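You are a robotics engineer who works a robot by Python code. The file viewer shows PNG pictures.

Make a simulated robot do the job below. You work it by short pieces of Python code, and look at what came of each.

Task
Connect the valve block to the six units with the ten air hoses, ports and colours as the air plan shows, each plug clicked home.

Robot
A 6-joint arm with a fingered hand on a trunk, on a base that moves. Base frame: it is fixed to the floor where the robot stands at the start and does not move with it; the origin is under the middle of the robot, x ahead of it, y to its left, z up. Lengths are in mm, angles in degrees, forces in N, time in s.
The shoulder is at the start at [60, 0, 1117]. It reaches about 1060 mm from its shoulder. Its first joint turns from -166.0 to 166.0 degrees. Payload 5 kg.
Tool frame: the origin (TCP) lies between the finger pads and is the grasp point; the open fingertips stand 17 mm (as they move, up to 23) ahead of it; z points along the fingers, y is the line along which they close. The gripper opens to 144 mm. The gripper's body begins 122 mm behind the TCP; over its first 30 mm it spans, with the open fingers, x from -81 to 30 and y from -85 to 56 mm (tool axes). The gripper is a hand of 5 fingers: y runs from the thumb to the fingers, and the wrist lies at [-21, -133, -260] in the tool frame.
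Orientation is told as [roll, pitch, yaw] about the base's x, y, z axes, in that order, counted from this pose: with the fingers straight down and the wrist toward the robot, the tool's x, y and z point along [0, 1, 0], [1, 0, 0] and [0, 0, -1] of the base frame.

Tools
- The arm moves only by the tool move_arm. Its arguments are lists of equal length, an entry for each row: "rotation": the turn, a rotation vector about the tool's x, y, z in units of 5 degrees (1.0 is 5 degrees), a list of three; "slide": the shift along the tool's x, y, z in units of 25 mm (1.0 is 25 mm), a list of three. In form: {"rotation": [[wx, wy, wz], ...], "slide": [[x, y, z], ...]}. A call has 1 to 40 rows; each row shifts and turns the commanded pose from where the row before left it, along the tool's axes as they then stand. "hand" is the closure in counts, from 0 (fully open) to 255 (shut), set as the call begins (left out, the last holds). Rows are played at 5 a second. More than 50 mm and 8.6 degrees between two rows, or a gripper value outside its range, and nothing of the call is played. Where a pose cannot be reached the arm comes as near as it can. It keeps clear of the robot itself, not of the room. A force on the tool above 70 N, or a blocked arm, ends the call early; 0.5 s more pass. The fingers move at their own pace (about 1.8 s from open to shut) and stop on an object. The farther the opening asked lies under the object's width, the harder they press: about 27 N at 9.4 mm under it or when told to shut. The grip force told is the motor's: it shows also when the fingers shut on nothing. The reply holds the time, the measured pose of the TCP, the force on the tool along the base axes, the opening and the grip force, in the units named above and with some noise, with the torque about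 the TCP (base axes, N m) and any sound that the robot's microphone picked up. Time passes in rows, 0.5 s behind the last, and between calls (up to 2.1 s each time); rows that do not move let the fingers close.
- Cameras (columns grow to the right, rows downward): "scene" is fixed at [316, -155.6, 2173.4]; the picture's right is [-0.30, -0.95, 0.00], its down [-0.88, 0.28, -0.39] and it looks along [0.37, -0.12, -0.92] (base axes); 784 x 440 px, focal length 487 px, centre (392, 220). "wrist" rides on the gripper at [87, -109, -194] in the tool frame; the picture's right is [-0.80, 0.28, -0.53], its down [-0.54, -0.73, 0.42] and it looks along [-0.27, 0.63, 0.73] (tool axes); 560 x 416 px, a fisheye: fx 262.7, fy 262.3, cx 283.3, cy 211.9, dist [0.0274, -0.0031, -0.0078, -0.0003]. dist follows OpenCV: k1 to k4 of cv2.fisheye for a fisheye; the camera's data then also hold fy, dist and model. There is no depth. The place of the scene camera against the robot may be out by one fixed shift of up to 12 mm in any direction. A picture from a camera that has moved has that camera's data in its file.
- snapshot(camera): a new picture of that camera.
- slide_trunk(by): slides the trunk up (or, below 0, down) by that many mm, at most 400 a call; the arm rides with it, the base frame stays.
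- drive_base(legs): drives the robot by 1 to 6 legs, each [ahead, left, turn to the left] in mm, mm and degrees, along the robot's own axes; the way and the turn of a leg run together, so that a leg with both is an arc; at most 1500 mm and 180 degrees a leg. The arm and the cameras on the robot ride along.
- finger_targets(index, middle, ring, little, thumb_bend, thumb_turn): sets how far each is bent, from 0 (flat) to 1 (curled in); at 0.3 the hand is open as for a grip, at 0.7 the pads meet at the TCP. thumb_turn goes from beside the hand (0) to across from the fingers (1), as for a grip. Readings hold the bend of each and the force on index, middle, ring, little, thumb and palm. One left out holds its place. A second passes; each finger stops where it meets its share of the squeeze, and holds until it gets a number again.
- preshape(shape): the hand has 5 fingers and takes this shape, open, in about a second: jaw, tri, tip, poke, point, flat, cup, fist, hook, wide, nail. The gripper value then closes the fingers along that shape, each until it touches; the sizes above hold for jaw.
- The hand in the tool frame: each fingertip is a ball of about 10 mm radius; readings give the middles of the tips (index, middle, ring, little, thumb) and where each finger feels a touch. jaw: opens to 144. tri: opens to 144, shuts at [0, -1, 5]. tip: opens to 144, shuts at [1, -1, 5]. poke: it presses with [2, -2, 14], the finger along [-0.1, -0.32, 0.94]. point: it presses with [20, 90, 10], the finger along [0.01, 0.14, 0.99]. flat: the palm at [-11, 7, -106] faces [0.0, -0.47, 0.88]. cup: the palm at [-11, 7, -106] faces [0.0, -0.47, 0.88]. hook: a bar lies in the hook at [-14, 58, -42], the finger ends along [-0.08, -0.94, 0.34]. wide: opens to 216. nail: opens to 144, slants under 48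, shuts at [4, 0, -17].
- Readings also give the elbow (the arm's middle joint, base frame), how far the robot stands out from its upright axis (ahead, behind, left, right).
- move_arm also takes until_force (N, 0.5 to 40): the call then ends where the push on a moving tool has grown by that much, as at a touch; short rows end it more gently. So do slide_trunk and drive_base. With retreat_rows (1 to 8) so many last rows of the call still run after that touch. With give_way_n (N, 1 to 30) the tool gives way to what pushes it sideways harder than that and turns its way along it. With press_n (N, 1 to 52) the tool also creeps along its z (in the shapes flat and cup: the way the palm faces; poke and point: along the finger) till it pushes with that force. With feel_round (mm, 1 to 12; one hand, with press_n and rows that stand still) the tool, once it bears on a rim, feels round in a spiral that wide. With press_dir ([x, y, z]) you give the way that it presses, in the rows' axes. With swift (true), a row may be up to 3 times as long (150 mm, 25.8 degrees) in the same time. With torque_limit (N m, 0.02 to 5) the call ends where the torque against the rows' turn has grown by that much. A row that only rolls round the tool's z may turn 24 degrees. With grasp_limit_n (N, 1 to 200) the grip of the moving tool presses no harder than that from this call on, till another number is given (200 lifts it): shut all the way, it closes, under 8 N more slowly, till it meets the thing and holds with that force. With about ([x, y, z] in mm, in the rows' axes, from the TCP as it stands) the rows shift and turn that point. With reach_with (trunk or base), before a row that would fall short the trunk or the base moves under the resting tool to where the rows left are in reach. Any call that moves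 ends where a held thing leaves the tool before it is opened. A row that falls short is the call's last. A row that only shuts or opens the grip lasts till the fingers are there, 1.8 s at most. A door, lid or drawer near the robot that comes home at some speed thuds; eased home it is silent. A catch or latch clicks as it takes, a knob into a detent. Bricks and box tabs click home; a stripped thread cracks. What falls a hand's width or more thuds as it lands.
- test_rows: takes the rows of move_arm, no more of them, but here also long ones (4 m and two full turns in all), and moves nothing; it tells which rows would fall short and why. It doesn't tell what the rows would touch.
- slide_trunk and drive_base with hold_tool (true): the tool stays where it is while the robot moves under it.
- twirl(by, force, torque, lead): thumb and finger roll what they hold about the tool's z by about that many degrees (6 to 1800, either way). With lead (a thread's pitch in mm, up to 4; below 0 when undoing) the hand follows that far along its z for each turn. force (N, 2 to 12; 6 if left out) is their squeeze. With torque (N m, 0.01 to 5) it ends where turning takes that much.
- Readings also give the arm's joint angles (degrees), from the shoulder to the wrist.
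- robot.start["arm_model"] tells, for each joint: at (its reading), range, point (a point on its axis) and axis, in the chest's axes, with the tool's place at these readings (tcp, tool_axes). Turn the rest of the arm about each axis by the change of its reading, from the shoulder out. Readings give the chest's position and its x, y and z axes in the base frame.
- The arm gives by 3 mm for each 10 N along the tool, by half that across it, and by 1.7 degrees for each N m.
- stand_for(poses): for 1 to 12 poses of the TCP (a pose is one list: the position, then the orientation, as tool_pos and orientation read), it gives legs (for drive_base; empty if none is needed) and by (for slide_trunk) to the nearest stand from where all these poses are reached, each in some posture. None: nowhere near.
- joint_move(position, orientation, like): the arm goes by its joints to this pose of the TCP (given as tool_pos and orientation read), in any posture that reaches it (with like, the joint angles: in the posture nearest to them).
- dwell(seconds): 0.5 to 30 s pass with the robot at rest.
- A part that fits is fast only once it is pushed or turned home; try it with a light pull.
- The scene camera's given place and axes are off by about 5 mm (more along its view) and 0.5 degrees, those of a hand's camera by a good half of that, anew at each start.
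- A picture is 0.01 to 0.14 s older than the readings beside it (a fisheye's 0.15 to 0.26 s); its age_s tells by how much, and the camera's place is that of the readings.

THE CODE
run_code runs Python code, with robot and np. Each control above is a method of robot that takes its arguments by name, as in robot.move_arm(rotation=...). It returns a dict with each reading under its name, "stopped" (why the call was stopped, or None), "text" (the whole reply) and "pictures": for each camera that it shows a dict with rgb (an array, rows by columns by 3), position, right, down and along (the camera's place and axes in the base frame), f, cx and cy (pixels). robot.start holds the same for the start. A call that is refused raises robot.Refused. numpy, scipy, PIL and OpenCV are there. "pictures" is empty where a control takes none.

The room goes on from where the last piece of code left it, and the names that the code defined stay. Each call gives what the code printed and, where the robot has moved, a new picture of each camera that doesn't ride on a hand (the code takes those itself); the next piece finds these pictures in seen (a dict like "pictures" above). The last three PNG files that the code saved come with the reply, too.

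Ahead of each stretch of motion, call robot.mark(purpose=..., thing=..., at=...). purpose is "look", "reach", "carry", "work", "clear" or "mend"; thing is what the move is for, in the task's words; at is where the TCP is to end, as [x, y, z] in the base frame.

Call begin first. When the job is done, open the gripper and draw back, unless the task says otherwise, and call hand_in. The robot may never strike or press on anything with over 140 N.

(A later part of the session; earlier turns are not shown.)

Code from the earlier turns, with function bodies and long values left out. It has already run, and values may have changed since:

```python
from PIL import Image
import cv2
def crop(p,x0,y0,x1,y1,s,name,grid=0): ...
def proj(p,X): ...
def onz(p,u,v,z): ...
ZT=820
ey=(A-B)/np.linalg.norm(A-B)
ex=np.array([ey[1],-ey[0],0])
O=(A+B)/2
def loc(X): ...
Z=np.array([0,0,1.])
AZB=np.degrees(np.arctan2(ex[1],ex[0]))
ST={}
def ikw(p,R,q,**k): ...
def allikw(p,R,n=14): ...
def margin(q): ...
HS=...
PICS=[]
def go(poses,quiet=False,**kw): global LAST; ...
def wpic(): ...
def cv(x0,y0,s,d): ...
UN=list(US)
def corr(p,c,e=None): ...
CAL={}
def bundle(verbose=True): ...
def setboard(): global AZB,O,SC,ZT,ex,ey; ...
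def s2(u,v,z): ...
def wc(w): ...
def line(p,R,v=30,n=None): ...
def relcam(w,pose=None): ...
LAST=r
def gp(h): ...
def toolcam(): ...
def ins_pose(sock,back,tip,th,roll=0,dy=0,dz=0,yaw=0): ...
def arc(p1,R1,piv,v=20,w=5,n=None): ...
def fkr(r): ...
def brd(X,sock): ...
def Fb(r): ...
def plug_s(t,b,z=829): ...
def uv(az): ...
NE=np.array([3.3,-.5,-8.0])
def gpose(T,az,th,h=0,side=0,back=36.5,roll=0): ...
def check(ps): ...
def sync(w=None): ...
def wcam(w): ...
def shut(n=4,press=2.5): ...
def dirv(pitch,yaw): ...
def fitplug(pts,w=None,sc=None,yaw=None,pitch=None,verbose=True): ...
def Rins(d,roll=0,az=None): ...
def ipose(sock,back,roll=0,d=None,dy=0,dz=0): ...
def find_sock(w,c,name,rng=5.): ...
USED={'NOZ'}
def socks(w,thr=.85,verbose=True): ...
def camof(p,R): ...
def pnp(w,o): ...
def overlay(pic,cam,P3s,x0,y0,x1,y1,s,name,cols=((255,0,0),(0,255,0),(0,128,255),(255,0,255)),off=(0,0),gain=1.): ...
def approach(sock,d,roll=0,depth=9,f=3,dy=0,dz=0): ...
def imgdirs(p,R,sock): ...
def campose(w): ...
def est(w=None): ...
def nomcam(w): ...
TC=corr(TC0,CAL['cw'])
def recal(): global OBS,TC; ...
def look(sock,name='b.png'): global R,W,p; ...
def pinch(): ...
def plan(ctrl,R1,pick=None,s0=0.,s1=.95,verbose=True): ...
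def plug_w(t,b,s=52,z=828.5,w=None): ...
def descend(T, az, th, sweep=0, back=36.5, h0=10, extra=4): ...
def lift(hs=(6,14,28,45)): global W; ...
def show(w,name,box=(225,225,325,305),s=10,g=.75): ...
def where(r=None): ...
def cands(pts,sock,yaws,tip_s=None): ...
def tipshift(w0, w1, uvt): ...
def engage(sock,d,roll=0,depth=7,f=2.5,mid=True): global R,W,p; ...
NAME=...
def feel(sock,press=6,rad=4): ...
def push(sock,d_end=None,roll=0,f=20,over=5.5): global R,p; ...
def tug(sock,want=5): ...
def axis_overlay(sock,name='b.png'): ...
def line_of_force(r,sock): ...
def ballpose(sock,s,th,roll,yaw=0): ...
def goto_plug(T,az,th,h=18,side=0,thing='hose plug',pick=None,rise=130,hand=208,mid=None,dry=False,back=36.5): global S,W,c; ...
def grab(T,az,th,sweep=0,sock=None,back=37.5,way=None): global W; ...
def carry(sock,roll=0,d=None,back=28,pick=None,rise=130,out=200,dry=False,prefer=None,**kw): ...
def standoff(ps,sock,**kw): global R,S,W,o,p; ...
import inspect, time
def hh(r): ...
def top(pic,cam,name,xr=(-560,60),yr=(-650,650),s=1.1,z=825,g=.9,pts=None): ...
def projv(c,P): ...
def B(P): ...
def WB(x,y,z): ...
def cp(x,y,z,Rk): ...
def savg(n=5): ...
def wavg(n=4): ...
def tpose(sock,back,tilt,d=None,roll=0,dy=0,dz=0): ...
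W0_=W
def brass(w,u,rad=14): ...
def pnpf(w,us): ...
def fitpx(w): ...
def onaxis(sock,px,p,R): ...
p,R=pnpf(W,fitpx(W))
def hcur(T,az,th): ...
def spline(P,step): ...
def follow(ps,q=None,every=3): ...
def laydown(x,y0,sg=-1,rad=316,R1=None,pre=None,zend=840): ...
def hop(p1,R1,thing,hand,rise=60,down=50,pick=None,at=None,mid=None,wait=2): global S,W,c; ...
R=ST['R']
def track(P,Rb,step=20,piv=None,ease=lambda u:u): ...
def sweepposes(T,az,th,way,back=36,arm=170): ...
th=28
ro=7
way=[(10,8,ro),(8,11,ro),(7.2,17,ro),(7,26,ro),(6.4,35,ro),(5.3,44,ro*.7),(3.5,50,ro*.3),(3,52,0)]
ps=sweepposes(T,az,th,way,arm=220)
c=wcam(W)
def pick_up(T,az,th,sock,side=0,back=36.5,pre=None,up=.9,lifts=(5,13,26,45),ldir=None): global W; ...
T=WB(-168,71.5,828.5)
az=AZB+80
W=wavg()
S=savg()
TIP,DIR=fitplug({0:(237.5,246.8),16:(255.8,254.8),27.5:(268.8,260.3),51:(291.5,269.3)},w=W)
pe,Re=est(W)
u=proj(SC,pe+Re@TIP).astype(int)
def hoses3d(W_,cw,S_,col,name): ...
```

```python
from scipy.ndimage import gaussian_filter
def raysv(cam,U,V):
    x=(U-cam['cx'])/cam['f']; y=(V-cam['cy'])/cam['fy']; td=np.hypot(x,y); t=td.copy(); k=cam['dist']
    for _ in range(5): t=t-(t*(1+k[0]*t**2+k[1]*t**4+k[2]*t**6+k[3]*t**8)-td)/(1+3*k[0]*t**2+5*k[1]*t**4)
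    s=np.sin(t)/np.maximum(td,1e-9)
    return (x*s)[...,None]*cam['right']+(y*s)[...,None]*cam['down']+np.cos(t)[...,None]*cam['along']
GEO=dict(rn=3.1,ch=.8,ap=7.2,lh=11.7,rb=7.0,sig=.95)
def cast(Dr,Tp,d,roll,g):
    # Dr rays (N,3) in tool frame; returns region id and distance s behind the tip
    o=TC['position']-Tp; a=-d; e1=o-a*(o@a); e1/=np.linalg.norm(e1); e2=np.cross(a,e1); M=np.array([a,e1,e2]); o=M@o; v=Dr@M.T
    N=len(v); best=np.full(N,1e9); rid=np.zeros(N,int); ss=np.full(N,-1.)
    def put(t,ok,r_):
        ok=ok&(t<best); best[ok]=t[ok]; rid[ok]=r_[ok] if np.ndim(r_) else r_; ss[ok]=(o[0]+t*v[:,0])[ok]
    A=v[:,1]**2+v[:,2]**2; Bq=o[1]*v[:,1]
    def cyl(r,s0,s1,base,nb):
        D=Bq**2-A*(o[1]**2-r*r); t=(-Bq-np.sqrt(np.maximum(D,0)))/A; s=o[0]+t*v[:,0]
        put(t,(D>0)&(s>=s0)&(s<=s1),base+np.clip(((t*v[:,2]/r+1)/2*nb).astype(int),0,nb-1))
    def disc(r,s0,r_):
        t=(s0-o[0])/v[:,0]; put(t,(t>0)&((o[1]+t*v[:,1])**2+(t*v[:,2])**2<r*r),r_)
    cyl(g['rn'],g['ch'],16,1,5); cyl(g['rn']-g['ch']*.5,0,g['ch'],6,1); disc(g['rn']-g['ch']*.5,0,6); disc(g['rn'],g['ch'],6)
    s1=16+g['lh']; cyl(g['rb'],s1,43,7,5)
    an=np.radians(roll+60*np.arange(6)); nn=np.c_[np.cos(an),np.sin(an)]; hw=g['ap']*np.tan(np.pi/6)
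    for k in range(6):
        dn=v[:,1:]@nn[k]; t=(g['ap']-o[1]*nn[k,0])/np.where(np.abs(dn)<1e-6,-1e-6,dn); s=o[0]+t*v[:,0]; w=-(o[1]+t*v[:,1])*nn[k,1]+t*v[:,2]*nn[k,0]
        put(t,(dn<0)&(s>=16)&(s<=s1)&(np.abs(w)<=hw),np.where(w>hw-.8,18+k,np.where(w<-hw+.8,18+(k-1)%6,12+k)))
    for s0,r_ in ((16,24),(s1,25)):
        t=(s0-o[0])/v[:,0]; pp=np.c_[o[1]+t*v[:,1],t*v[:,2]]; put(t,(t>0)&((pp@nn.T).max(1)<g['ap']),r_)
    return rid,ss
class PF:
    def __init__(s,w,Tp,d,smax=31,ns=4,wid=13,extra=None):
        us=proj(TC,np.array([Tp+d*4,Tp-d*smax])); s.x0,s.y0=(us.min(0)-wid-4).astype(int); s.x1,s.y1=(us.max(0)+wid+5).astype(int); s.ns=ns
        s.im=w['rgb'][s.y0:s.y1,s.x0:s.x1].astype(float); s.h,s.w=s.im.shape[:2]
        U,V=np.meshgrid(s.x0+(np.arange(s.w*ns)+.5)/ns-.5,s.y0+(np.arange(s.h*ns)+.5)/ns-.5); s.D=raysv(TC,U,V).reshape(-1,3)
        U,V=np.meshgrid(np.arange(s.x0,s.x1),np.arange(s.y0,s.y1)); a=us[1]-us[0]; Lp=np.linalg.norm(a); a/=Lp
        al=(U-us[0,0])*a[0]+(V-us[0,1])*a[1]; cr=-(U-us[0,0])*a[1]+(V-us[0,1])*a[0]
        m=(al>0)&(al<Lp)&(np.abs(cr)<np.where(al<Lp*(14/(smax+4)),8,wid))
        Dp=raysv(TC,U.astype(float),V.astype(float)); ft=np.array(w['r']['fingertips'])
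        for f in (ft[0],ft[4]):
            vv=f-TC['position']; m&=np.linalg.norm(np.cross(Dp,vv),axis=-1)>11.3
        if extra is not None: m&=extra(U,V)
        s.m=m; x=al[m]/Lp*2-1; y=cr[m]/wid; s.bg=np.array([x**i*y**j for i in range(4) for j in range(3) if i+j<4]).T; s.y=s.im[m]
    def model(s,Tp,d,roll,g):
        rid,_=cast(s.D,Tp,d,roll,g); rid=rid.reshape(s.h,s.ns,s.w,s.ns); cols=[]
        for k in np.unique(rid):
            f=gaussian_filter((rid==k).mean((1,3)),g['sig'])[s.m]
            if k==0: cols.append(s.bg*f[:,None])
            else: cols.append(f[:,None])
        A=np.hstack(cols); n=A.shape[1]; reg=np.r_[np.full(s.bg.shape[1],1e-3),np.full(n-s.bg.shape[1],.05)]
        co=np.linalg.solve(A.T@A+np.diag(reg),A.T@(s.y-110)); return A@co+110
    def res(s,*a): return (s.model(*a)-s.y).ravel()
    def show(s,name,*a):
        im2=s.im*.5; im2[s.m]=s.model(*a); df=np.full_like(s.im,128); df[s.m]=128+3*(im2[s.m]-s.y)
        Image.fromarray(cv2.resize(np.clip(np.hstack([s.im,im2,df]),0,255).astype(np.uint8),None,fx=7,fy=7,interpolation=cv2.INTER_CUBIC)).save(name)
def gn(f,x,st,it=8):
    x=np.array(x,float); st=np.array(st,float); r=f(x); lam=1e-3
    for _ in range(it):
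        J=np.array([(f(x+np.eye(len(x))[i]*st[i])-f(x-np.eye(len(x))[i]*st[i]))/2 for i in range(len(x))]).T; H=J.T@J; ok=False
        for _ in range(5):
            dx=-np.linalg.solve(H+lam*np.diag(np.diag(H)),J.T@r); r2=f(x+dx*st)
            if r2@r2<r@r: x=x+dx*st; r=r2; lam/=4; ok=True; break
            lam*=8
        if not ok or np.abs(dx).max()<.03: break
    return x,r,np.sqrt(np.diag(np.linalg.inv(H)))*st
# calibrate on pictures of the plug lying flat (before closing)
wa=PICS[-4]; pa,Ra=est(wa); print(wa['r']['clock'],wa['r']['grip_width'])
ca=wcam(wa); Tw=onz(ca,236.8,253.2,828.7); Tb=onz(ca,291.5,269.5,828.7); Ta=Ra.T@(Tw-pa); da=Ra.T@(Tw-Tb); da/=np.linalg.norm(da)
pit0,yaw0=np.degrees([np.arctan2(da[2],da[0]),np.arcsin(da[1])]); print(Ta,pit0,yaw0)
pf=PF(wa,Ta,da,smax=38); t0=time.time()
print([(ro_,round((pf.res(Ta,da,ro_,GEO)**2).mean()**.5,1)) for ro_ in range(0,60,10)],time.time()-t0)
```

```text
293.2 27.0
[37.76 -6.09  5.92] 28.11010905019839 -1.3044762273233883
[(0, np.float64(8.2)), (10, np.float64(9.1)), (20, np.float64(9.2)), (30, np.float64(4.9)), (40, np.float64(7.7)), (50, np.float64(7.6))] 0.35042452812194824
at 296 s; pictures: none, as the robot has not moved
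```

```python
rr=Ta-TC['position']; rr/=np.linalg.norm(rr); b1=np.cross(rr,[0,0,1.]); b1/=np.linalg.norm(b1); b2=np.cross(rr,b1)
def fcal(x):
    g=dict(rn=x[4],ch=x[9],ap=x[5],lh=x[6],rb=x[7],sig=x[8]); return pf.res(Ta+b1*x[0]+b2*x[1],dirv(pit0,x[2]),x[3],g)
x,r_,sd=gn(fcal,[0,0,yaw0,30,3.1,7.2,11.7,7,.95,.8],[.15,.15,.4,1.5,.1,.1,.15,.1,.05,.25],12); print(x.round(2),(r_**2).mean()**.5,(sd*(r_**2).mean()**.5*3).round(2))
GEO=dict(rn=x[4],ch=x[9],ap=x[5],lh=x[6],rb=x[7],sig=x[8]); T1=Ta+b1*x[0]+b2*x[1]; print(T1)
pf.show('a.png',T1,dirv(pit0,x[2]),x[3],GEO)
pf2=PF(wa,Ta,da,smax=31)
for dp in (-8,8):
    y,r_,sd=gn(lambda y:pf2.res(T1+b1*y[0]+b2*y[1]+rr*y[2],dirv(y[3],y[4]),y[5],GEO),[0,0,dp/3,pit0+dp,x[2]+dp*.6,x[3]],[.15,.15,1.,.6,.4,1.5],15); print(y.round(2),(r_**2).mean()**.5,(sd*(r_**2).mean()**.5*3).round(2))
```

```text
[-0.16  0.38 -0.57 31.07  2.49  7.33 11.86  6.53  0.99  0.93] 3.57190413580363 [0.08 0.08 0.17 0.43 0.1  0.12 0.09 0.11 0.03 0.2 ]
[37.48 -5.86  5.73]
[ 0.66 -0.22  4.16 19.18 -5.31 32.7 ] 4.048676718368456 [0.09 0.1  0.97 0.44 0.29 0.55]
[-0.05  0.06 -0.92 28.98 -0.29 31.57] 3.434451483130947 [0.1  0.09 0.92 0.54 0.31 0.47]
at 296 s; pictures: a.png
```

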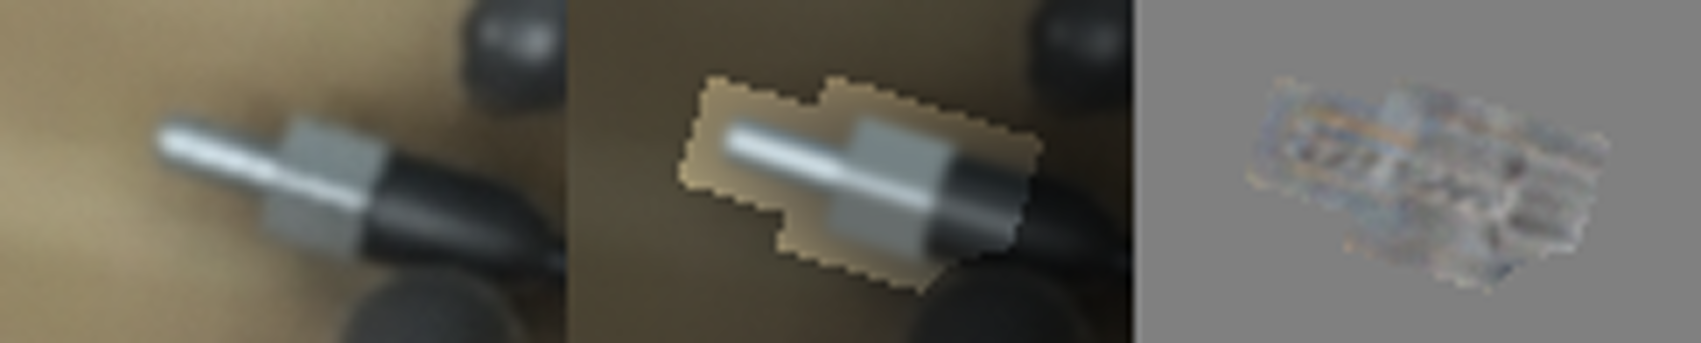

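```python
GEO.update(rn=2.8,ch=.9,ap=7.3,lh=11.85,rb=6.6,sig=.98)
def fitimg(w,Tp,d,smax=32,name='a.png',starts=(-9,0,9),fing=True,extra=None,verbose=True):
    pf=PF(w,Tp,d,smax=smax,extra=extra); cp_=TC['position']; r=w['r']; ft=np.array(r['fingertips'])[[0,4]]; tc=r.get('touch'); tc=np.array([tc[0],tc[4]],float).mean(0) if tc and tc[0] and tc[4] else None
    M=Tp-d*20; rr=(M-cp_)/np.linalg.norm(M-cp_); b1=d-rr*(d@rr); b1/=np.linalg.norm(b1); b2=np.cross(rr,b1); al0=np.degrees(np.arcsin(d@rr))
    def pose(y):
        a,b=np.radians([y[3],y[4]]); dd=np.cos(a)*(np.cos(b)*b1+np.sin(b)*b2)+np.sin(a)*rr; return M+b1*y[0]+b2*y[1]+rr*y[2]+dd*20,dd
    def f(y,k=14.):
        Tq,dd=pose(y); e=pf.res(Tq,dd,y[5],GEO)
        if fing:
            ds=[np.linalg.norm(np.cross(q-Tq,dd)) for q in ft]; pr=[(ds[0]-ds[1])/1.8]
            if tc is not None: v=(tc-Tq)-dd*((tc-Tq)@dd); pr+=list(v/1.2)
            e=np.r_[e,np.array(pr)*k]
        return e
    out=[]; st=[.15,.15,1.,.8,.4,1.5]
    ro=min(range(0,60,6),key=lambda q:(f([0,0,0,al0,0,q])**2).sum())
    y0,_,_=gn(f,[0,0,0,al0,0,ro],st,4)
    for s_ in starts:
        y=y0.copy(); y[3]+=s_
        z,_,_=gn(lambda z:f(np.r_[z[:3],y[3],z[3:]]),np.r_[y[:3],y[4:]],[.15,.15,1.,.4,1.5],2); y=np.r_[z[:3],y[3],z[3:]]
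        y,e,sd=gn(f,y,st,8); out.append(((e**2).mean()**.5,y,sd))
    out.sort(key=lambda o:o[0])
    for e,y,sd in out if verbose else out[:1]:
        Tq,dd=pose(y); print('rms %.2f'%e,'tip',Tq.round(1),'pitch %.1f yaw %.1f'%tuple(np.degrees([np.arctan2(dd[2],dd[0]),np.arcsin(dd[1])])),'pinch at %.1f'%((Tq-ft.mean(0))@dd),'sd',(sd[2:4]*e*3).round(1))
    Tq,dd=pose(out[0][1]); pf.show(name,Tq,dd,out[0][1][5],GEO); return Tq,dd
t0=time.time()
fitimg(W0_,np.array([53.9,-1.2,-21.4]),dirv(-15,2.7),name='b.png',smax=35); print(time.time()-t0)
TIP,DIR=fitimg(W,TIP,DIR)
```

```text
rms 7.94 tip [ 55.   -1.3 -22.5] pitch -14.6 yaw 4.2 pinch at 51.0 sd [1.  0.9]
rms 8.08 tip [ 55.   -1.1 -22.4] pitch -14.7 yaw 4.3 pinch at 51.0 sd [0.9 0.9]
rms 8.12 tip [ 54.9  -1.7 -23.6] pitch -16.8 yaw 3.3 pinch at 50.9 sd [0.7 0.8]
14.887900829315186
rms 4.12 tip [40.9 -3.3  0. ] pitch 14.7 yaw -0.7 pinch at 39.9 sd [0.6 0.8]
rms 4.13 tip [41.2 -3.8 -0.7] pitch 14.8 yaw -0.7 pinch at 40.0 sd [0.6 0.8]
rms 4.20 tip [40.  -2.7  1. ] pitch 19.8 yaw 2.1 pinch at 39.8 sd [0.6 0.8]
at 296 s; pictures: b.png, a.png
```

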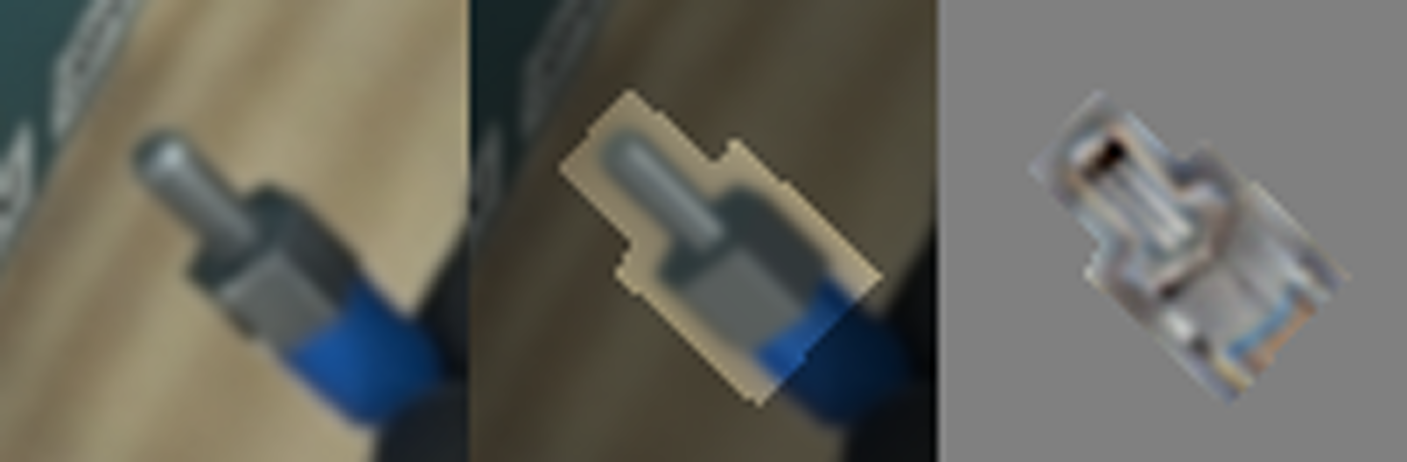

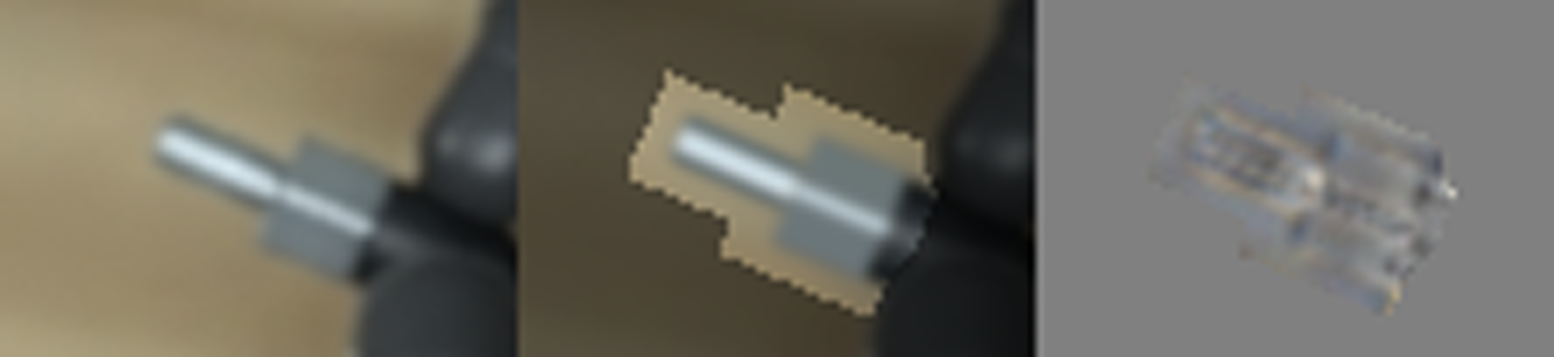

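```python
def cast(Dr,Tp,d,roll,g):
    o=TC['position']-Tp; a=-d; e1=o-a*(o@a); e1/=np.linalg.norm(e1); e2=np.cross(a,e1); M=np.array([a,e1,e2]); o=M@o; v=Dr@M.T
    N=len(v); rid=np.zeros(N,int); A=v[:,1]**2+v[:,2]**2; near=np.nonzero(o[1]**2*v[:,2]**2/A<9.5**2)[0]; v=v[near]; A=A[near]
    best=np.full(len(v),1e9); rd=np.zeros(len(v),int); Bq=o[1]*v[:,1]
    def put(t,ok,r_):
        ok=ok&(t<best); best[ok]=t[ok]; rd[ok]=r_[ok] if np.ndim(r_) else r_
    def cone(r0,r1,s0,s1,base,nb):
        k=(r1-r0)/(s1-s0); q0=r0+k*(o[0]-s0); q1=k*v[:,0]; aa=A-q1*q1; bb=Bq-q0*q1; D=bb**2-aa*(o[1]**2-q0*q0); t=(-bb-np.sqrt(np.maximum(D,0)))/aa; s=o[0]+t*v[:,0]
        put(t,(D>0)&(s>=s0)&(s<=s1),base+np.clip(((t*v[:,2]/max(r0,r1)+1)/2*nb).astype(int),0,nb-1))
    rn,ch=g['rn'],g['ch']; cone(rn,rn,ch,16.5,1,5); cone(rn-ch*.7,rn,0,ch,6,3)
    t=(0-o[0])/v[:,0]; put(t,(t>0)&((o[1]+t*v[:,1])**2+(t*v[:,2])**2<(rn-ch*.7)**2),9)
    s0=g['ln']; s1=s0+g['lh']; cone(g['rb'],g['rb'],s1-.5,43,10,5)
    an=np.radians(roll+60*np.arange(6)); n1=np.c_[0*an,np.cos(an),np.sin(an)]; n2=np.c_[0*an,np.cos(an+np.pi/6),np.sin(an+np.pi/6)]; ex_=np.array([1.,0,0]); ap,b=g['ap'],g['bv']
    Nn=np.r_[n1,n2,n1-ex_,n1+ex_,[-ex_,ex_]]; dd=np.r_[[ap]*6,[ap/np.cos(np.pi/6)-g['bc']]*6,[ap-s0-b]*6,[ap+s1-b]*6,-s0,s1]
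    tm=-Bq/A; sm=o[0]+tm*v[:,0]; ix=np.nonzero((sm>s0-12)&(sm<s1+12))[0]
    dn=v[ix]@Nn.T; dn=np.where(np.abs(dn)<1e-7,1e-7,dn); tt=(dd-Nn@o)/dn; te=np.where(dn<0,tt,-1e9); k=te.argmax(1); te=te.max(1); tx=np.where(dn>0,tt,1e9).min(1)
    ok=(te<tx)&(te<best[ix]); rd[ix[ok]]=15+k[ok]; rid[near]=rd
    return rid,None
def model(s,Tp,d,roll,g):
    rid,_=cast(s.D,Tp,d,roll,g); n=s.h*s.w
    if not hasattr(s,'pix'): s.pix=((np.arange(s.h*s.ns)//s.ns)[:,None]*s.w+(np.arange(s.w*s.ns)//s.ns)[None]).ravel()
    F=np.bincount(s.pix*41+rid,minlength=n*41).reshape(s.h,s.w,41).astype(np.float32)/s.ns**2
    F=cv2.GaussianBlur(F,(9,9),g['sig'])[s.m]; f0=F[:,:1]
    A=np.hstack([s.bg*f0,F[:,1:15],F[:,15:].sum(1,keepdims=True),F[:,15:]]).astype(float); nb=s.bg.shape[1]
    reg=np.r_[np.full(nb,1e-3),np.full(15,.02),np.full(26,.04)]
    co=np.linalg.solve(A.T@A+np.diag(reg),A.T@(s.y-110)); return A@co+110
PF.model=model
GEO=dict(rn=3.05,ch=1.,ap=7.5,ln=16.,lh=11.9,rb=7.,sig=1.,bv=.6,bc=.25)
for i in (11,12,13,20,22,39,40,43,60): 
    w_=PICS[i]; print(i,w_['r']['clock'],w_['r'].get('touch'))
ims=[cv2.resize(PICS[i]['rgb'][220:290,220:300],None,fx=4,fy=4,interpolation=cv2.INTER_CUBIC) for i in (11,12,20,22,39,40,43,60)]
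Image.fromarray(np.vstack([np.hstack(ims[:4]),np.hstack(ims[4:])])).save('a.png')
t0=time.time(); pf=PF(W,TIP,DIR,ns=5); pf.res(TIP,DIR,30,GEO); print(time.time()-t0); t0=time.time(); pf.res(TIP,DIR,30,GEO); print(time.time()-t0)
```

```text
11 30.7 [[2.7, 4.4, -7.8], None, None, None, [2.1, -10.8, -7.3]]
12 36.8 [[2.5, 4.2, -9.2], None, None, None, [1.9, -9.7, -9.6]]
13 39.3 [[1.1, 3.9, -9.5], None, None, None, [2.0, -10.1, -9.7]]
20 62.0 [[9.3, 3.5, -19.1], None, None, None, [2.4, -10.3, -16.5]]
22 73.6 [[3.7, 4.9, -17.1], None, None, None, [2.4, -9.2, -15.7]]
39 119.0 [[2.6, 4.8, -11.0], None, None, None, [5.2, -10.6, -10.7]]
40 126.1 [[6.2, 6.1, -10.1], None, None, None, [8.3, -8.5, -10.8]]
43 130.7 [[2.1, 5.4, -9.7], None, None, None, [0.0, -7.9, -9.6]]
60 188.1 [[6.0, 7.4, -15.8], None, None, None, [4.6, -7.8, -17.8]]
0.1450958251953125
0.024197101593017578
at 296 s; pictures: a.png
```

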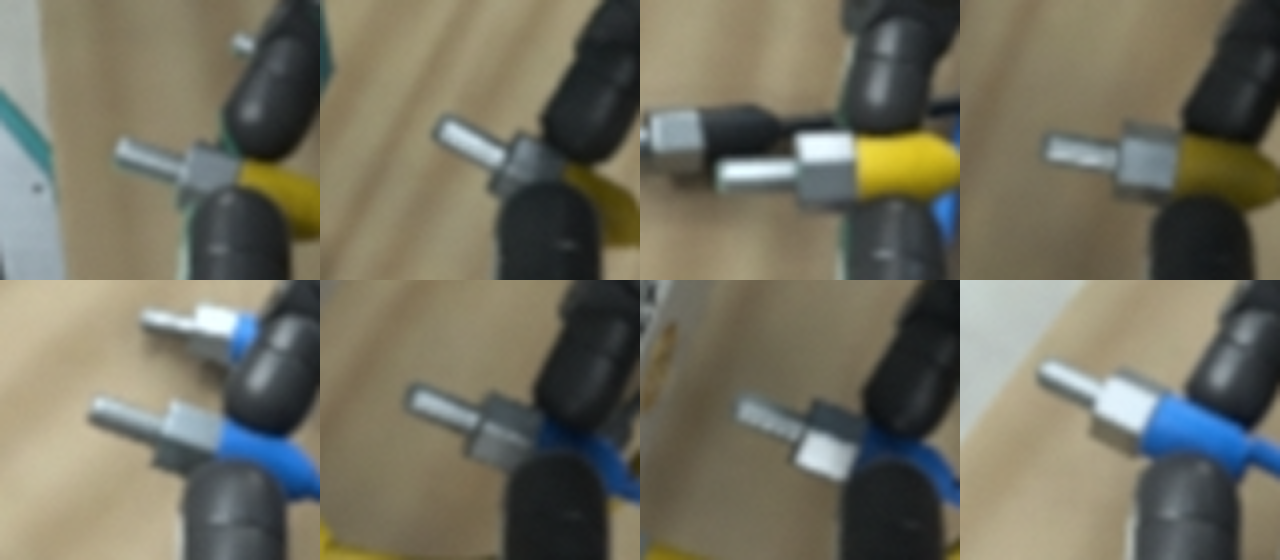

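```python
class View:
    def __init__(s,w,Tp,d,smax=32,fing=True,known=None,extra=None):
        s.pf=PF(w,Tp,d,smax=smax,ns=5,extra=extra); cp_=TC['position']; r=w['r']; s.ft=np.array(r['fingertips'])[[0,4]]; tc=r.get('touch'); s.tc=np.array([tc[0],tc[4]],float).mean(0) if tc and tc[0] and tc[4] else None
        s.M=Tp-d*20; s.rr=(s.M-cp_)/np.linalg.norm(s.M-cp_); s.b1=d-s.rr*(d@s.rr); s.b1/=np.linalg.norm(s.b1); s.b2=np.cross(s.rr,s.b1); s.al0=np.degrees(np.arcsin(d@s.rr)); s.fing=fing; s.known=known
        s.y=np.array([0,0,0,s.al0,0,0.]); s.y[5]=min(range(0,60,6),key=lambda q:(s.f(np.r_[s.y[:5],q],GEO)**2).sum())
    def pose(s,y):
        a,b=np.radians([y[3],y[4]]); dd=np.cos(a)*(np.cos(b)*s.b1+np.sin(b)*s.b2)+np.sin(a)*s.rr; return s.M+s.b1*y[0]+s.b2*y[1]+s.rr*y[2]+dd*20,dd
    def f(s,y,g,k=14.):
        Tq,dd=s.pose(y); e=s.pf.res(Tq,dd,y[5],g); pr=[]
        if s.fing:
            ds=[np.linalg.norm(np.cross(q-Tq,dd)) for q in s.ft]; pr=[(ds[0]-ds[1])/1.8]
            if s.tc is not None: v=(s.tc-Tq)-dd*((s.tc-Tq)@dd); pr+=list(v/1.2)
        if s.known: pr+=[y[2]/1.,(y[3]-s.al0)/.4]
        return np.r_[e,np.array(pr)*k]
    def say(s,y=None):
        y=s.y if y is None else y; Tq,dd=s.pose(y); return 'rms %.2f'%((s.f(y,GEO)**2).mean()**.5)+' tip '+str(Tq.round(1))+' pitch %.1f yaw %.1f'%tuple(np.degrees([np.arctan2(dd[2],dd[0]),np.arcsin(dd[1])]))+' pinch at %.1f'%((Tq-s.ft.mean(0))@dd)
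STP=np.array([.15,.15,1.,1.,.4,1.5])
VS=[View(wa,T1,dirv(pit0,-.57),34,False,True),View(W0_,np.array([54.5,-3,-25]),dirv(-19,1),35),View(W,TIP,DIR)]
for i,t_,j_ in ((22,(241.3,257.3),(273.5,261)),(39,(242,252),(274.5,262)),(60,(239.5,243),(268,255))):
    VS.append(View(PICS[i],*fitplug({0:t_,27.8:j_},w=PICS[i],verbose=False)))
for v in VS: v.y,_,_=gn(lambda y:v.f(y,GEO),v.y,STP,5); print(v.say())
GK=['rn','ch','ap','lh','rb','sig','bv','bc']; GS=np.array([.1,.25,.1,.15,.1,.05,.2,.1])
def joint(it):
    for _ in range(it):
        n=len(GK)+6*len(VS); H=np.zeros((n,n)); gq=np.zeros(n); tot=0
        for i,v in enumerate(VS):
            e=v.f(v.y,GEO); tot+=e@e
            J=[(v.f(v.y,{**GEO,k:GEO[k]+s_})-v.f(v.y,{**GEO,k:GEO[k]-s_}))/2 for k,s_ in zip(GK,GS)]+[(v.f(v.y+np.eye(6)[j]*STP[j],GEO)-v.f(v.y-np.eye(6)[j]*STP[j],GEO))/2 for j in range(6)]
            J=np.array(J).T; ix=np.r_[np.arange(len(GK)),len(GK)+6*i+np.arange(6)]; H[np.ix_(ix,ix)]+=J.T@J; gq[ix]+=J.T@e
        dx=-np.linalg.solve(H+1e-3*np.diag(np.diag(H)),gq)*1.5
        for k,s_,d_ in zip(GK,GS,dx): GEO[k]=max(GEO[k]+s_*d_,s_*1.1)
        for i,v in enumerate(VS): v.y=v.y+STP*dx[len(GK)+6*i:][:6]
        print(round(tot),{k:round(float(x),2) for k,x in GEO.items()})
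joint(7)
for v in VS: print(v.say())
VS[1].pf.show('a.png',*VS[1].pose(VS[1].y),VS[1].y[5],GEO); VS[2].pf.show('b.png',*VS[2].pose(VS[2].y),VS[2].y[5],GEO)
```

```text
rms 3.46 tip [37.1 -5.6  5.9] pitch 28.2 yaw -0.6 pinch at 40.5
rms 5.91 tip [ 54.2  -3.1 -25.4] pitch -22.2 yaw -0.6 pinch at 50.0
rms 3.44 tip [40.6 -3.1  0.5] pitch 15.5 yaw -0.0 pinch at 39.8
rms 5.07 tip [35.  -9.7  0.2] pitch 28.9 yaw -9.1 pinch at 36.6
rms 5.30 tip [34.9 -4.8  1.2] pitch 17.3 yaw -5.0 pinch at 34.4
rms 3.65 tip [40.4  3.2  2.6] pitch 27.0 yaw 7.9 pinch at 41.2
333248 {'rn': 3.1, 'ch': 1.94, 'ap': 7.53, 'ln': 16.0, 'lh': 12.45, 'rb': 7.02, 'sig': 1.1, 'bv': 0.79, 'bc': 0.26}
317035 {'rn': 3.03, 'ch': 1.8, 'ap': 7.55, 'ln': 16.0, 'lh': 12.34, 'rb': 6.97, 'sig': 1.05, 'bv': 0.86, 'bc': 0.28}
320687 {'rn': 3.08, 'ch': 2.01, 'ap': 7.53, 'ln': 16.0, 'lh': 12.49, 'rb': 7.07, 'sig': 1.1, 'bv': 0.82, 'bc': 0.22}
313253 {'rn': 3.2, 'ch': 2.06, 'ap': 7.52, 'ln': 16.0, 'lh': 12.6, 'rb': 6.98, 'sig': 1.05, 'bv': 0.99, 'bc': 0.28}
319052 {'rn': 3.15, 'ch': 2.21, 'ap': 7.45, 'ln': 16.0, 'lh': 12.61, 'rb': 6.99, 'sig': 1.08, 'bv': 0.9, 'bc': 0.19}
319776 {'rn': 3.09, 'ch': 2.21, 'ap': 7.53, 'ln': 16.0, 'lh': 12.36, 'rb': 7.02, 'sig': 1.06, 'bv': 0.87, 'bc': 0.29}
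319215 {'rn': 3.11, 'ch': 2.06, 'ap': 7.48, 'ln': 16.0, 'lh': 12.43, 'rb': 7.01, 'sig': 1.09, 'bv': 0.79, 'bc': 0.11}
rms 3.52 tip [36.8 -5.4  6.3] pitch 28.3 yaw -0.3 pinch at 40.3
rms 5.59 tip [ 54.6  -3.7 -26.4] pitch -22.1 yaw -0.4 pinch at 50.7
rms 3.60 tip [40.9 -3.4  0.1] pitch 15.8 yaw 0.2 pinch at 40.0
rms 5.03 tip [ 36.  -10.6  -0.8] pitch 27.2 yaw -10.6 pinch at 37.2
rms 5.13 tip [35.1 -5.2  0.5] pitch 18.1 yaw -3.5 pinch at 34.6
rms 3.85 tip [40.4  3.6  3.1] pitch 27.0 yaw 8.0 pinch at 41.5
at 296 s; pictures: a.png, b.png
```

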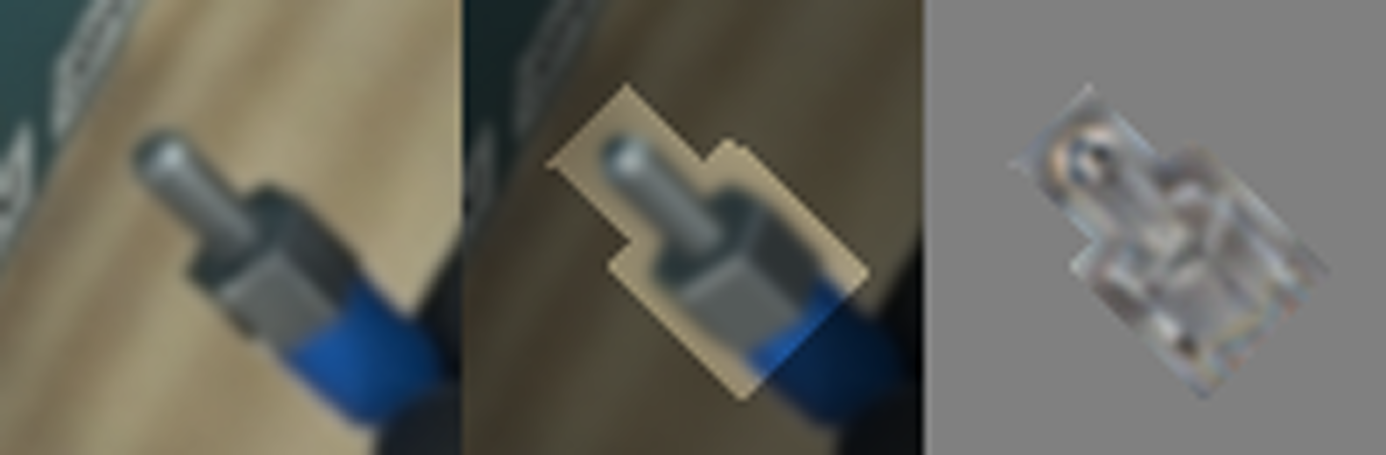

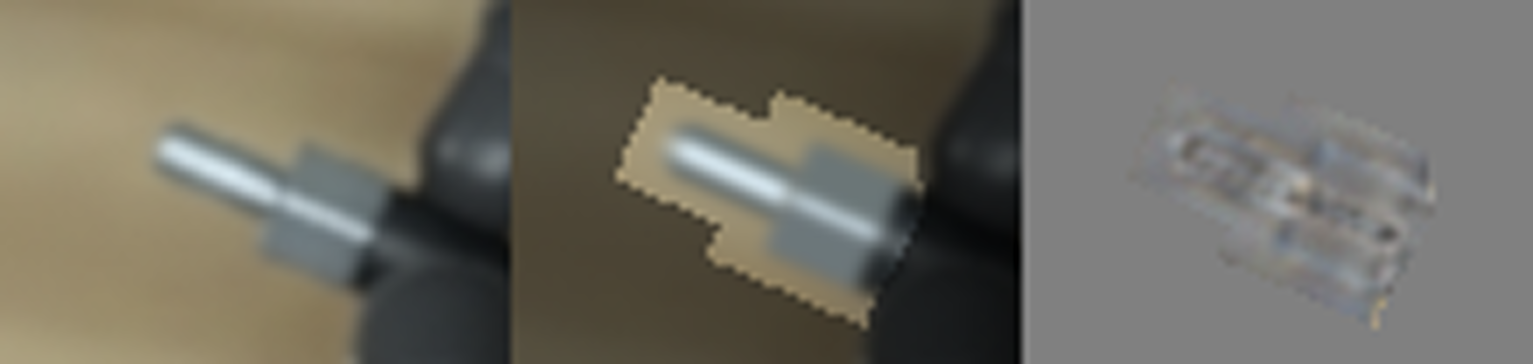

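```python
GEO=dict(rn=3.1,ch=2.0,ap=7.5,ln=16.,lh=12.4,rb=7.,sig=1.07,bv=.85,bc=.22)
def fitv(w,Tp,d,name='a.png',smax=32,starts=(-7,7),extra=None,fing=True):
    v=View(w,Tp,d,smax,fing=fing,extra=extra); v.y,_,_=gn(lambda y:v.f(y,GEO),v.y,STP,4)
    v=View(w,*v.pose(v.y),smax,fing=fing,extra=extra); y0,e,_=gn(lambda y:v.f(y,GEO),v.y,STP,6); out=[(e@e,y0)]
    for s_ in starts:
        y=y0.copy(); y[3]+=s_; y[2]+=s_*.33
        z,_,_=gn(lambda z:v.f(np.r_[z[:3],y[3],z[3:]],GEO),np.r_[y[:3],y[4:]],STP[[0,1,2,4,5]],2); y,e,_=gn(lambda y:v.f(y,GEO),np.r_[z[:3],y[3],z[3:]],STP,8); out.append((e@e,y))
    out.sort(key=lambda o:o[0])
    for e,y in out: print(' ',v.say(y))
    wt=np.exp(-(np.array([o[0] for o in out])/out[0][0]-1)/.02); y=wt@np.array([o[1] for o in out])/wt.sum()
    if name: v.pf.show(name,*v.pose(y),out[0][1][5],GEO)
    return v.pose(y)
TIP,DIR=fitv(W,TIP,DIR)
def obst(P):
    L=np.stack([(P-O)@ex,(P-O)@ey,P[:,2]-ZT],1); ds=[]
    bx=[((-520,-2000,-40),(200,2000,0)),((0,-425,0),(20,425,690)),((-50,-405,202),(0,405,305.5)),((-50,-212,60),(0,212,135)),((-42,-205,60),(0,205,158)),((130,-2000,0),(200,2000,1000))]
    for k in UN:
        y=B(CAL['P'][k])[1]; bx.append(((-27,y-5,300),(0,y+5,345)))
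    for k in USED:
        b=loc(CAL['P'][k]); bx.append(((-84,b[1]-7.5,b[2]-7.5),(-50,b[1]+7.5,b[2]+7.5)))
    for lo,hi in bx: ds.append(np.linalg.norm(np.maximum(np.maximum(np.array(lo)-L,L-np.array(hi)),0),axis=1))
    return np.min(ds,0)
def room(p_,R_): return (obst(HS[:,:3]@R_.T+p_)-HS[:,3]).round()
for sock in ('L7','L8','L9'):
  for ro in (20,26,32):
    p_,R_=ipose(sock,-17,ro); print(sock,ro,'cam',B(p_+R_@TC['position']).round(),room(p_,R_),[q.round().tolist() for q in allikw(p_,R_,10)])
```

```text
rms 3.45 tip [41.1 -3.5 -0.2] pitch 15.3 yaw -0.1 pinch at 40.1
  rms 3.47 tip [41.1 -3.6 -0.5] pitch 15.3 yaw 0.0 pinch at 40.0
  rms 3.53 tip [40.1 -2.6  1.2] pitch 18.1 yaw 1.5 pinch at 39.8
L7 20 cam [   7.  -74. 1137.] [-8. 68. 45. 35. 20. 70. 16. 84. 77. 34. 17. 12. 18.] [[-5.0, 46.0, 72.0, -42.0, 65.0, 105.0], [-5.0, 46.0, 72.0, 173.0, -65.0, -39.0]]
L7 26 cam [   7.  -97. 1139.] [-6. 69. 45. 35. 21. 70. 14. 84. 77. 34. 16. 12. 19.] [[-2.0, 45.0, 74.0, -34.0, 61.0, 102.0], [-2.0, 45.0, 74.0, 179.0, -61.0, -45.0]]
L7 32 cam [   7. -121. 1139.] [-7. 69. 45. 35. 22. 71. 13. 84. 77. 34. 16. 12. 19.] [[0.0, 44.0, 75.0, -25.0, 58.0, 97.0], [0.0, 44.0, 75.0, -174.0, -58.0, -52.0]]
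L8 20 cam [   7. -116. 1137.] [-8. 68. 45. 27. 20. 63. 16. 84. 77. 34. 17. 12. 19.] [[-1.0, 44.0, 75.0, -41.0, 63.0, 103.0], [-1.0, 44.0, 75.0, 173.0, -63.0, -43.0]]
L8 26 cam [   7. -139. 1139.] [-6. 69. 43. 16. 21. 62. 14. 84. 77. 34. 16. 12. 19.] [[1.0, 43.0, 76.0, -33.0, 59.0, 99.0], [1.0, 43.0, 76.0, 179.0, -59.0, -49.0]]
L8 32 cam [   7. -163. 1139.] [-7. 69. 31.  8. 22. 63. 14. 84. 77. 34. 16. 12. 19.] [[4.0, 43.0, 76.0, -24.0, 57.0, 93.0], [4.0, 43.0, 76.0, -174.0, -57.0, -56.0]]
L9 20 cam [   7. -158. 1137.] [-8. 68. 30.  3. 17. 56. 32. 88. 78. 36. 17. 29. 19.] [[3.0, 43.0, 76.0, -40.0, 60.0, 101.0], [3.0, 43.0, 76.0, 172.0, -60.0, -47.0]]
L9 26 cam [   7. -181. 1139.] [-6. 69. 23.  1. 20. 58. 35. 89. 78. 36. 16. 30. 19.] [[5.0, 43.0, 77.0, -32.0, 58.0, 95.0], [5.0, 43.0, 77.0, 179.0, -58.0, -54.0]]
L9 32 cam [   7. -205. 1139.] [-7. 69. 20.  2. 22. 61. 39. 90. 78. 36. 16. 30. 19.] [[8.0, 43.0, 77.0, -23.0, 56.0, 89.0], [8.0, 43.0, 77.0, -173.0, -56.0, -61.0]]
at 296 s; pictures: a.png
```

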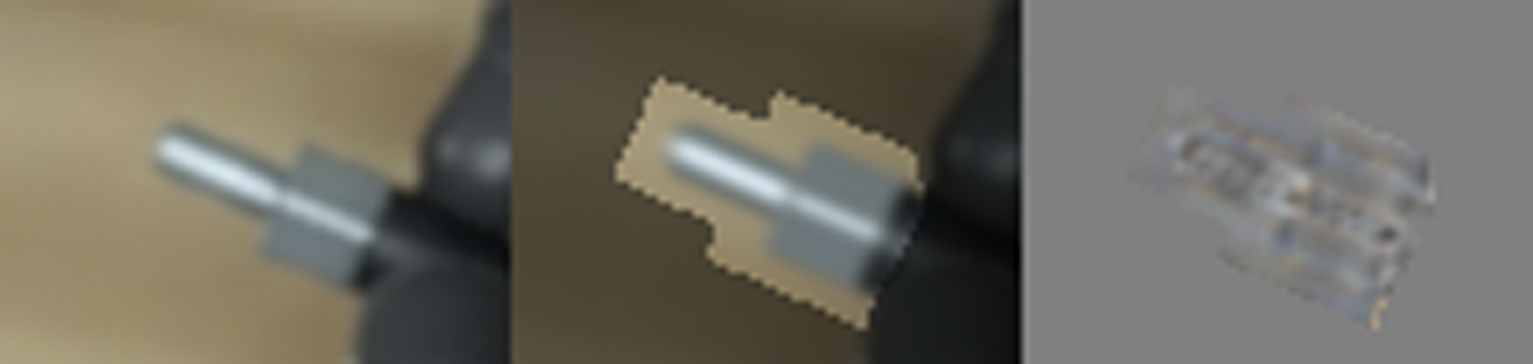

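```python
def carry2(sock,roll,ctrl,back=24,pick=None,d=None,dry=False,s0=0.,s1=.85,**kw):
    global W,S,p,R
    p1,R1=ipose(sock,back,roll,d); pl=plan(ctrl(ST['p'],p1)+[p1],R1,s0=s0,s1=s1,pick=pick)
    for o_ in pl:
        qh,ok=ikw(*ipose(sock,-22,roll,d),o_[3]); print('  home',qh.round(),ok,[B(a).round().astype(int).tolist() for a,b in o_[1][::2]])
        if dry: continue
        if ok and margin(qh)>2 and check(o_[1]):
            robot.mark(purpose='carry',thing='hose plug to '+NAME[sock],at=p1.round().tolist())
            r=go(o_[1]+[o_[1][-1]],**kw); print(np.array(r['fingertips'])[[0,4]].tolist(),r['finger forces'])
            W=wavg(3); o=socks(W,verbose=False); p,R=pnp(W,o); ST['p'],ST['R']=p,R
            crop(W,0,0,560,416,2,'b.png'); show(W,'c.png',(215,220,315,295),11); return True
    print('NOT MOVED')
carry2('L7',26,lambda p0,p1:[p0+Z*130-ex*25,p1-ex*130+Z*140,p1-ex*45+Z*35],pick=lambda q:q[4]>0,hand=255)
TIP,DIR=fitv(W,TIP,DIR); print(brd(p+R@TIP,'L7'),(R@DIR)@ey,(R@DIR)@Z)
```

```text
end [ -3.  38.  85. -34.  57. 106.] rows 15 clear (17, 198, 0) margin 24 turn 81 of 81 max tilt 35
  home [ -2.  45.  72. -34.  62. 101.] True [[-172, 35, 876], [-181, 15, 937], [-180, -17, 972], [-171, -45, 984], [-156, -70, 981], [-133, -89, 966], [-95, -102, 931], [-63, -104, 903]]
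  test: every row is in reach
t 299.5 stop None p [831.5, -413.0, 900.9] F [-0.5, 0.8, 0.0] w 4.4 12.7 q [-3, 38, 85, -34, 57, 106] tr 1117.7 {'touch': [[2.2, 5.4, -10.0], None, None, None, [1.3, -8.3, -10.9]], "joints allow a turn about the tool's z of": [140.0, -40.0]}
   meas-cmd [-1.94  0.12 -2.07] [-0.2   0.02  0.34]
[[5.0, 11.6, -15.1], [3.0, -15.7, -17.5]] [15.1, 0.0, 0.0, 0.0, 14.9, 0.0]
pnp 3 [ 1.1  -0.68  0.11 -0.04  0.01  0.  ] rms 0.06
  rms 3.40 tip [40.9 -1.9  0.6] pitch 13.7 yaw 1.6 pinch at 39.9
  rms 3.41 tip [41.  -2.6  0.1] pitch 12.6 yaw 0.2 pinch at 39.7
  rms 3.43 tip [41.5 -3.4 -1.2] pitch 10.6 yaw -0.8 pinch at 39.6
[-23.35  -1.57  -1.87] -0.026862327770635616 0.037033851402543234
at 300 s; pictures: scene, b.png, c.png, a.png
```

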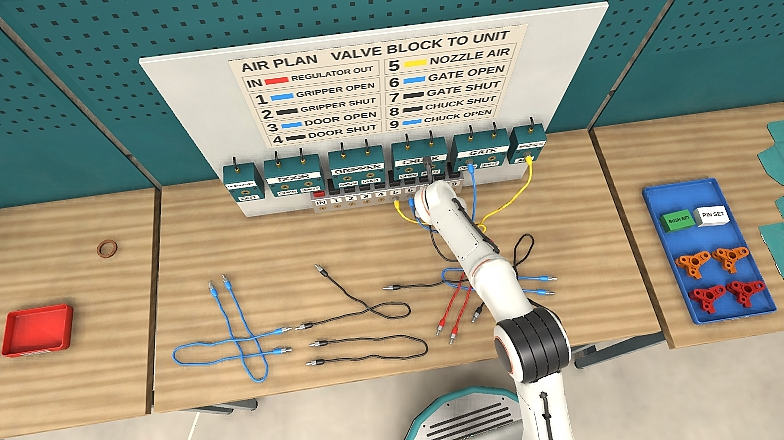

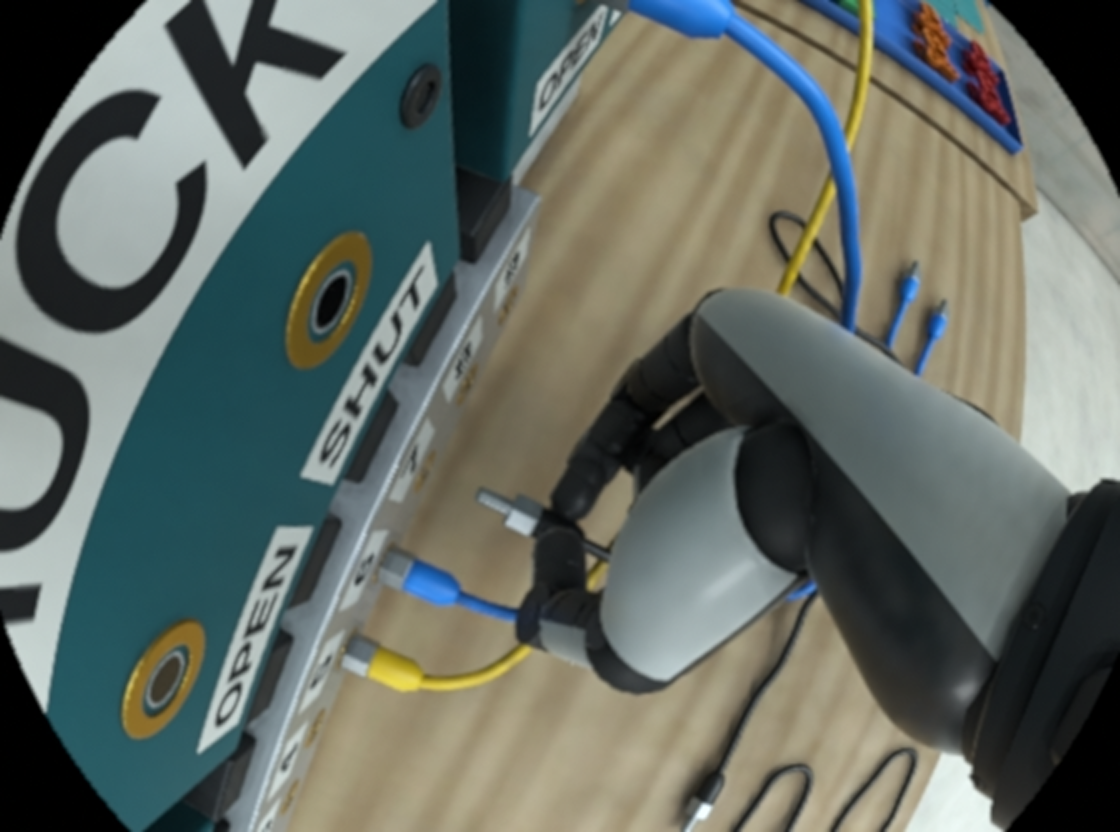

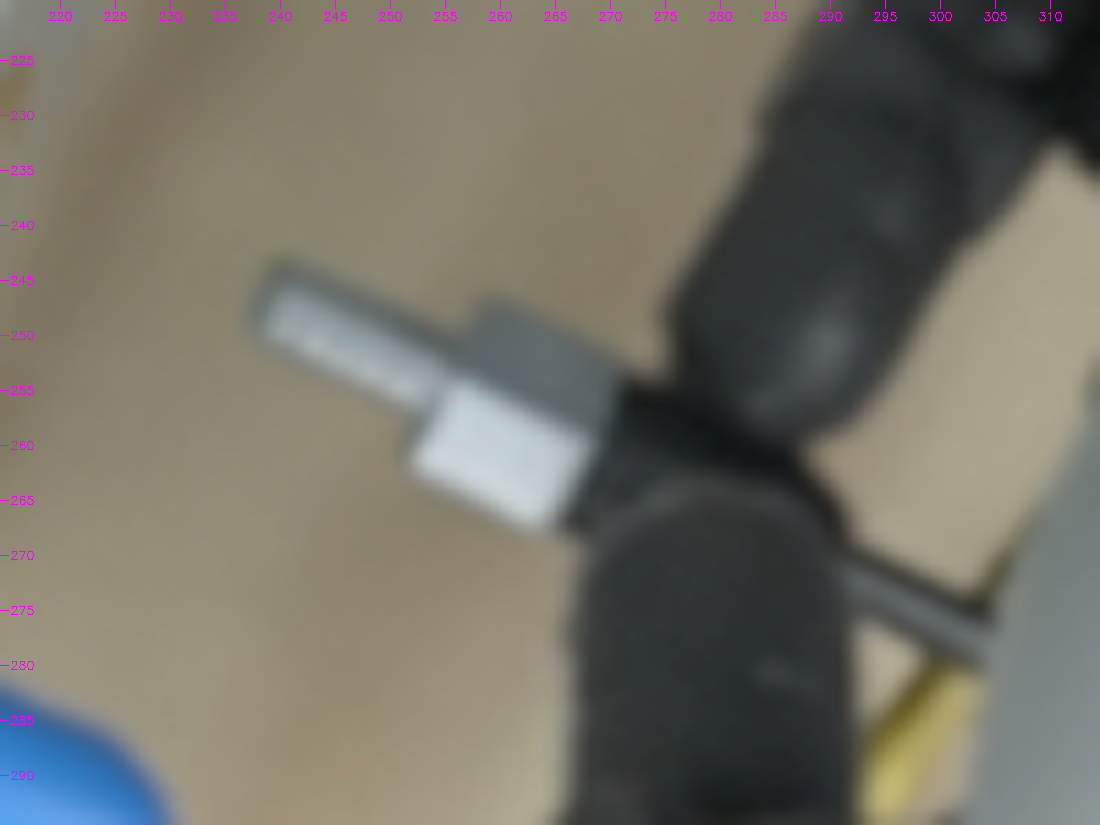

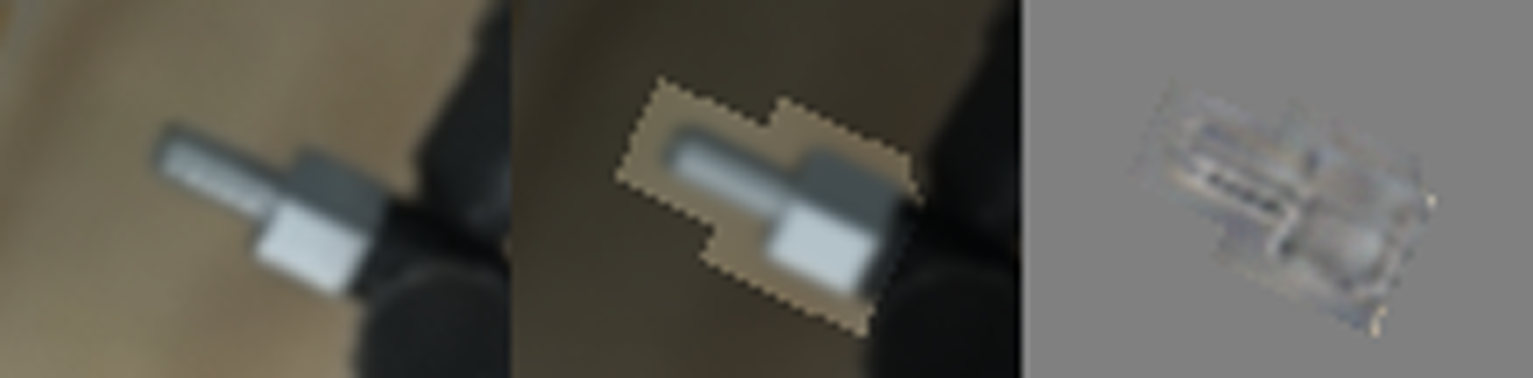

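```python
OFF=np.zeros(3)
def state(sock,name='c.png',n=2):
    global W,p,R
    W=wavg(n); pe,R=est(W); p=pe+OFF; r=LAST
    e=brd(p+R@TIP,sock); print('tip',e,'F',Fb(r),'grip',r['grip_width'],r['gripper_force'],np.array(r['fingertips'])[[0,4]].tolist(),'heard',r.get('heard'),'shift',np.round(tipshift(WS,W,proj(TC,TIP-DIR*24)),1))
    show(W,name,(215,220,315,295),11); return e
def enter(sock,roll,d=None,f=7,depth=7.5,dy=0,dz=0):
    global OFF,WS,RI
    OFF=p-est(W)[0]; WS=W; ST['p'],ST['R']=p,R
    robot.mark(purpose='work',thing='hose plug into '+NAME[sock],at=(CAL['P'][sock]-20*ex).round().tolist())
    p1,RI=ipose(sock,7,roll,d,dy,dz)
    ps=arc(p1,RI,TIP,v=6,w=2.5)+[(p1+ex*(7+s),RI) for s in [-4,-1.5]+list(np.arange(.7,depth+.1,2.2))]
    go(ps,until_force=f,quiet=True); print(LAST['stopped'] and LAST['stopped'][:18])
    return state(sock)
print(socks(W,verbose=True))
e=enter('L7',26,dirv(14,.5))
```

```text
CO [1.5 3.6] 0.82;  CS [0.6 3.2] 0.75;  L3 [1. 1.] 0.86;  L4 [1. 1.] 0.8;  L7 [1.  1.1] 0.89;  L8 [1.  1.2] 0.86;  L9 [1. 1.] 0.83;
{'L3': (np.float64(144.4671326569313), np.float64(398.44357114008983)), 'L7': (np.float64(212.21714012279534), np.float64(235.63478329722827)), 'L8': (np.float64(233.40916522023164), np.float64(192.25739690059427))}
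None
tip [ 8.22  0.24 -0.02] F [ 1.2 -1.5 -1.1] grip 4.0 26.5 [[8.6, 12.6, -14.4], [1.6, -15.0, -17.8]] heard None shift [0.7 0.4]
at 303 s; pictures: scene, c.png
```

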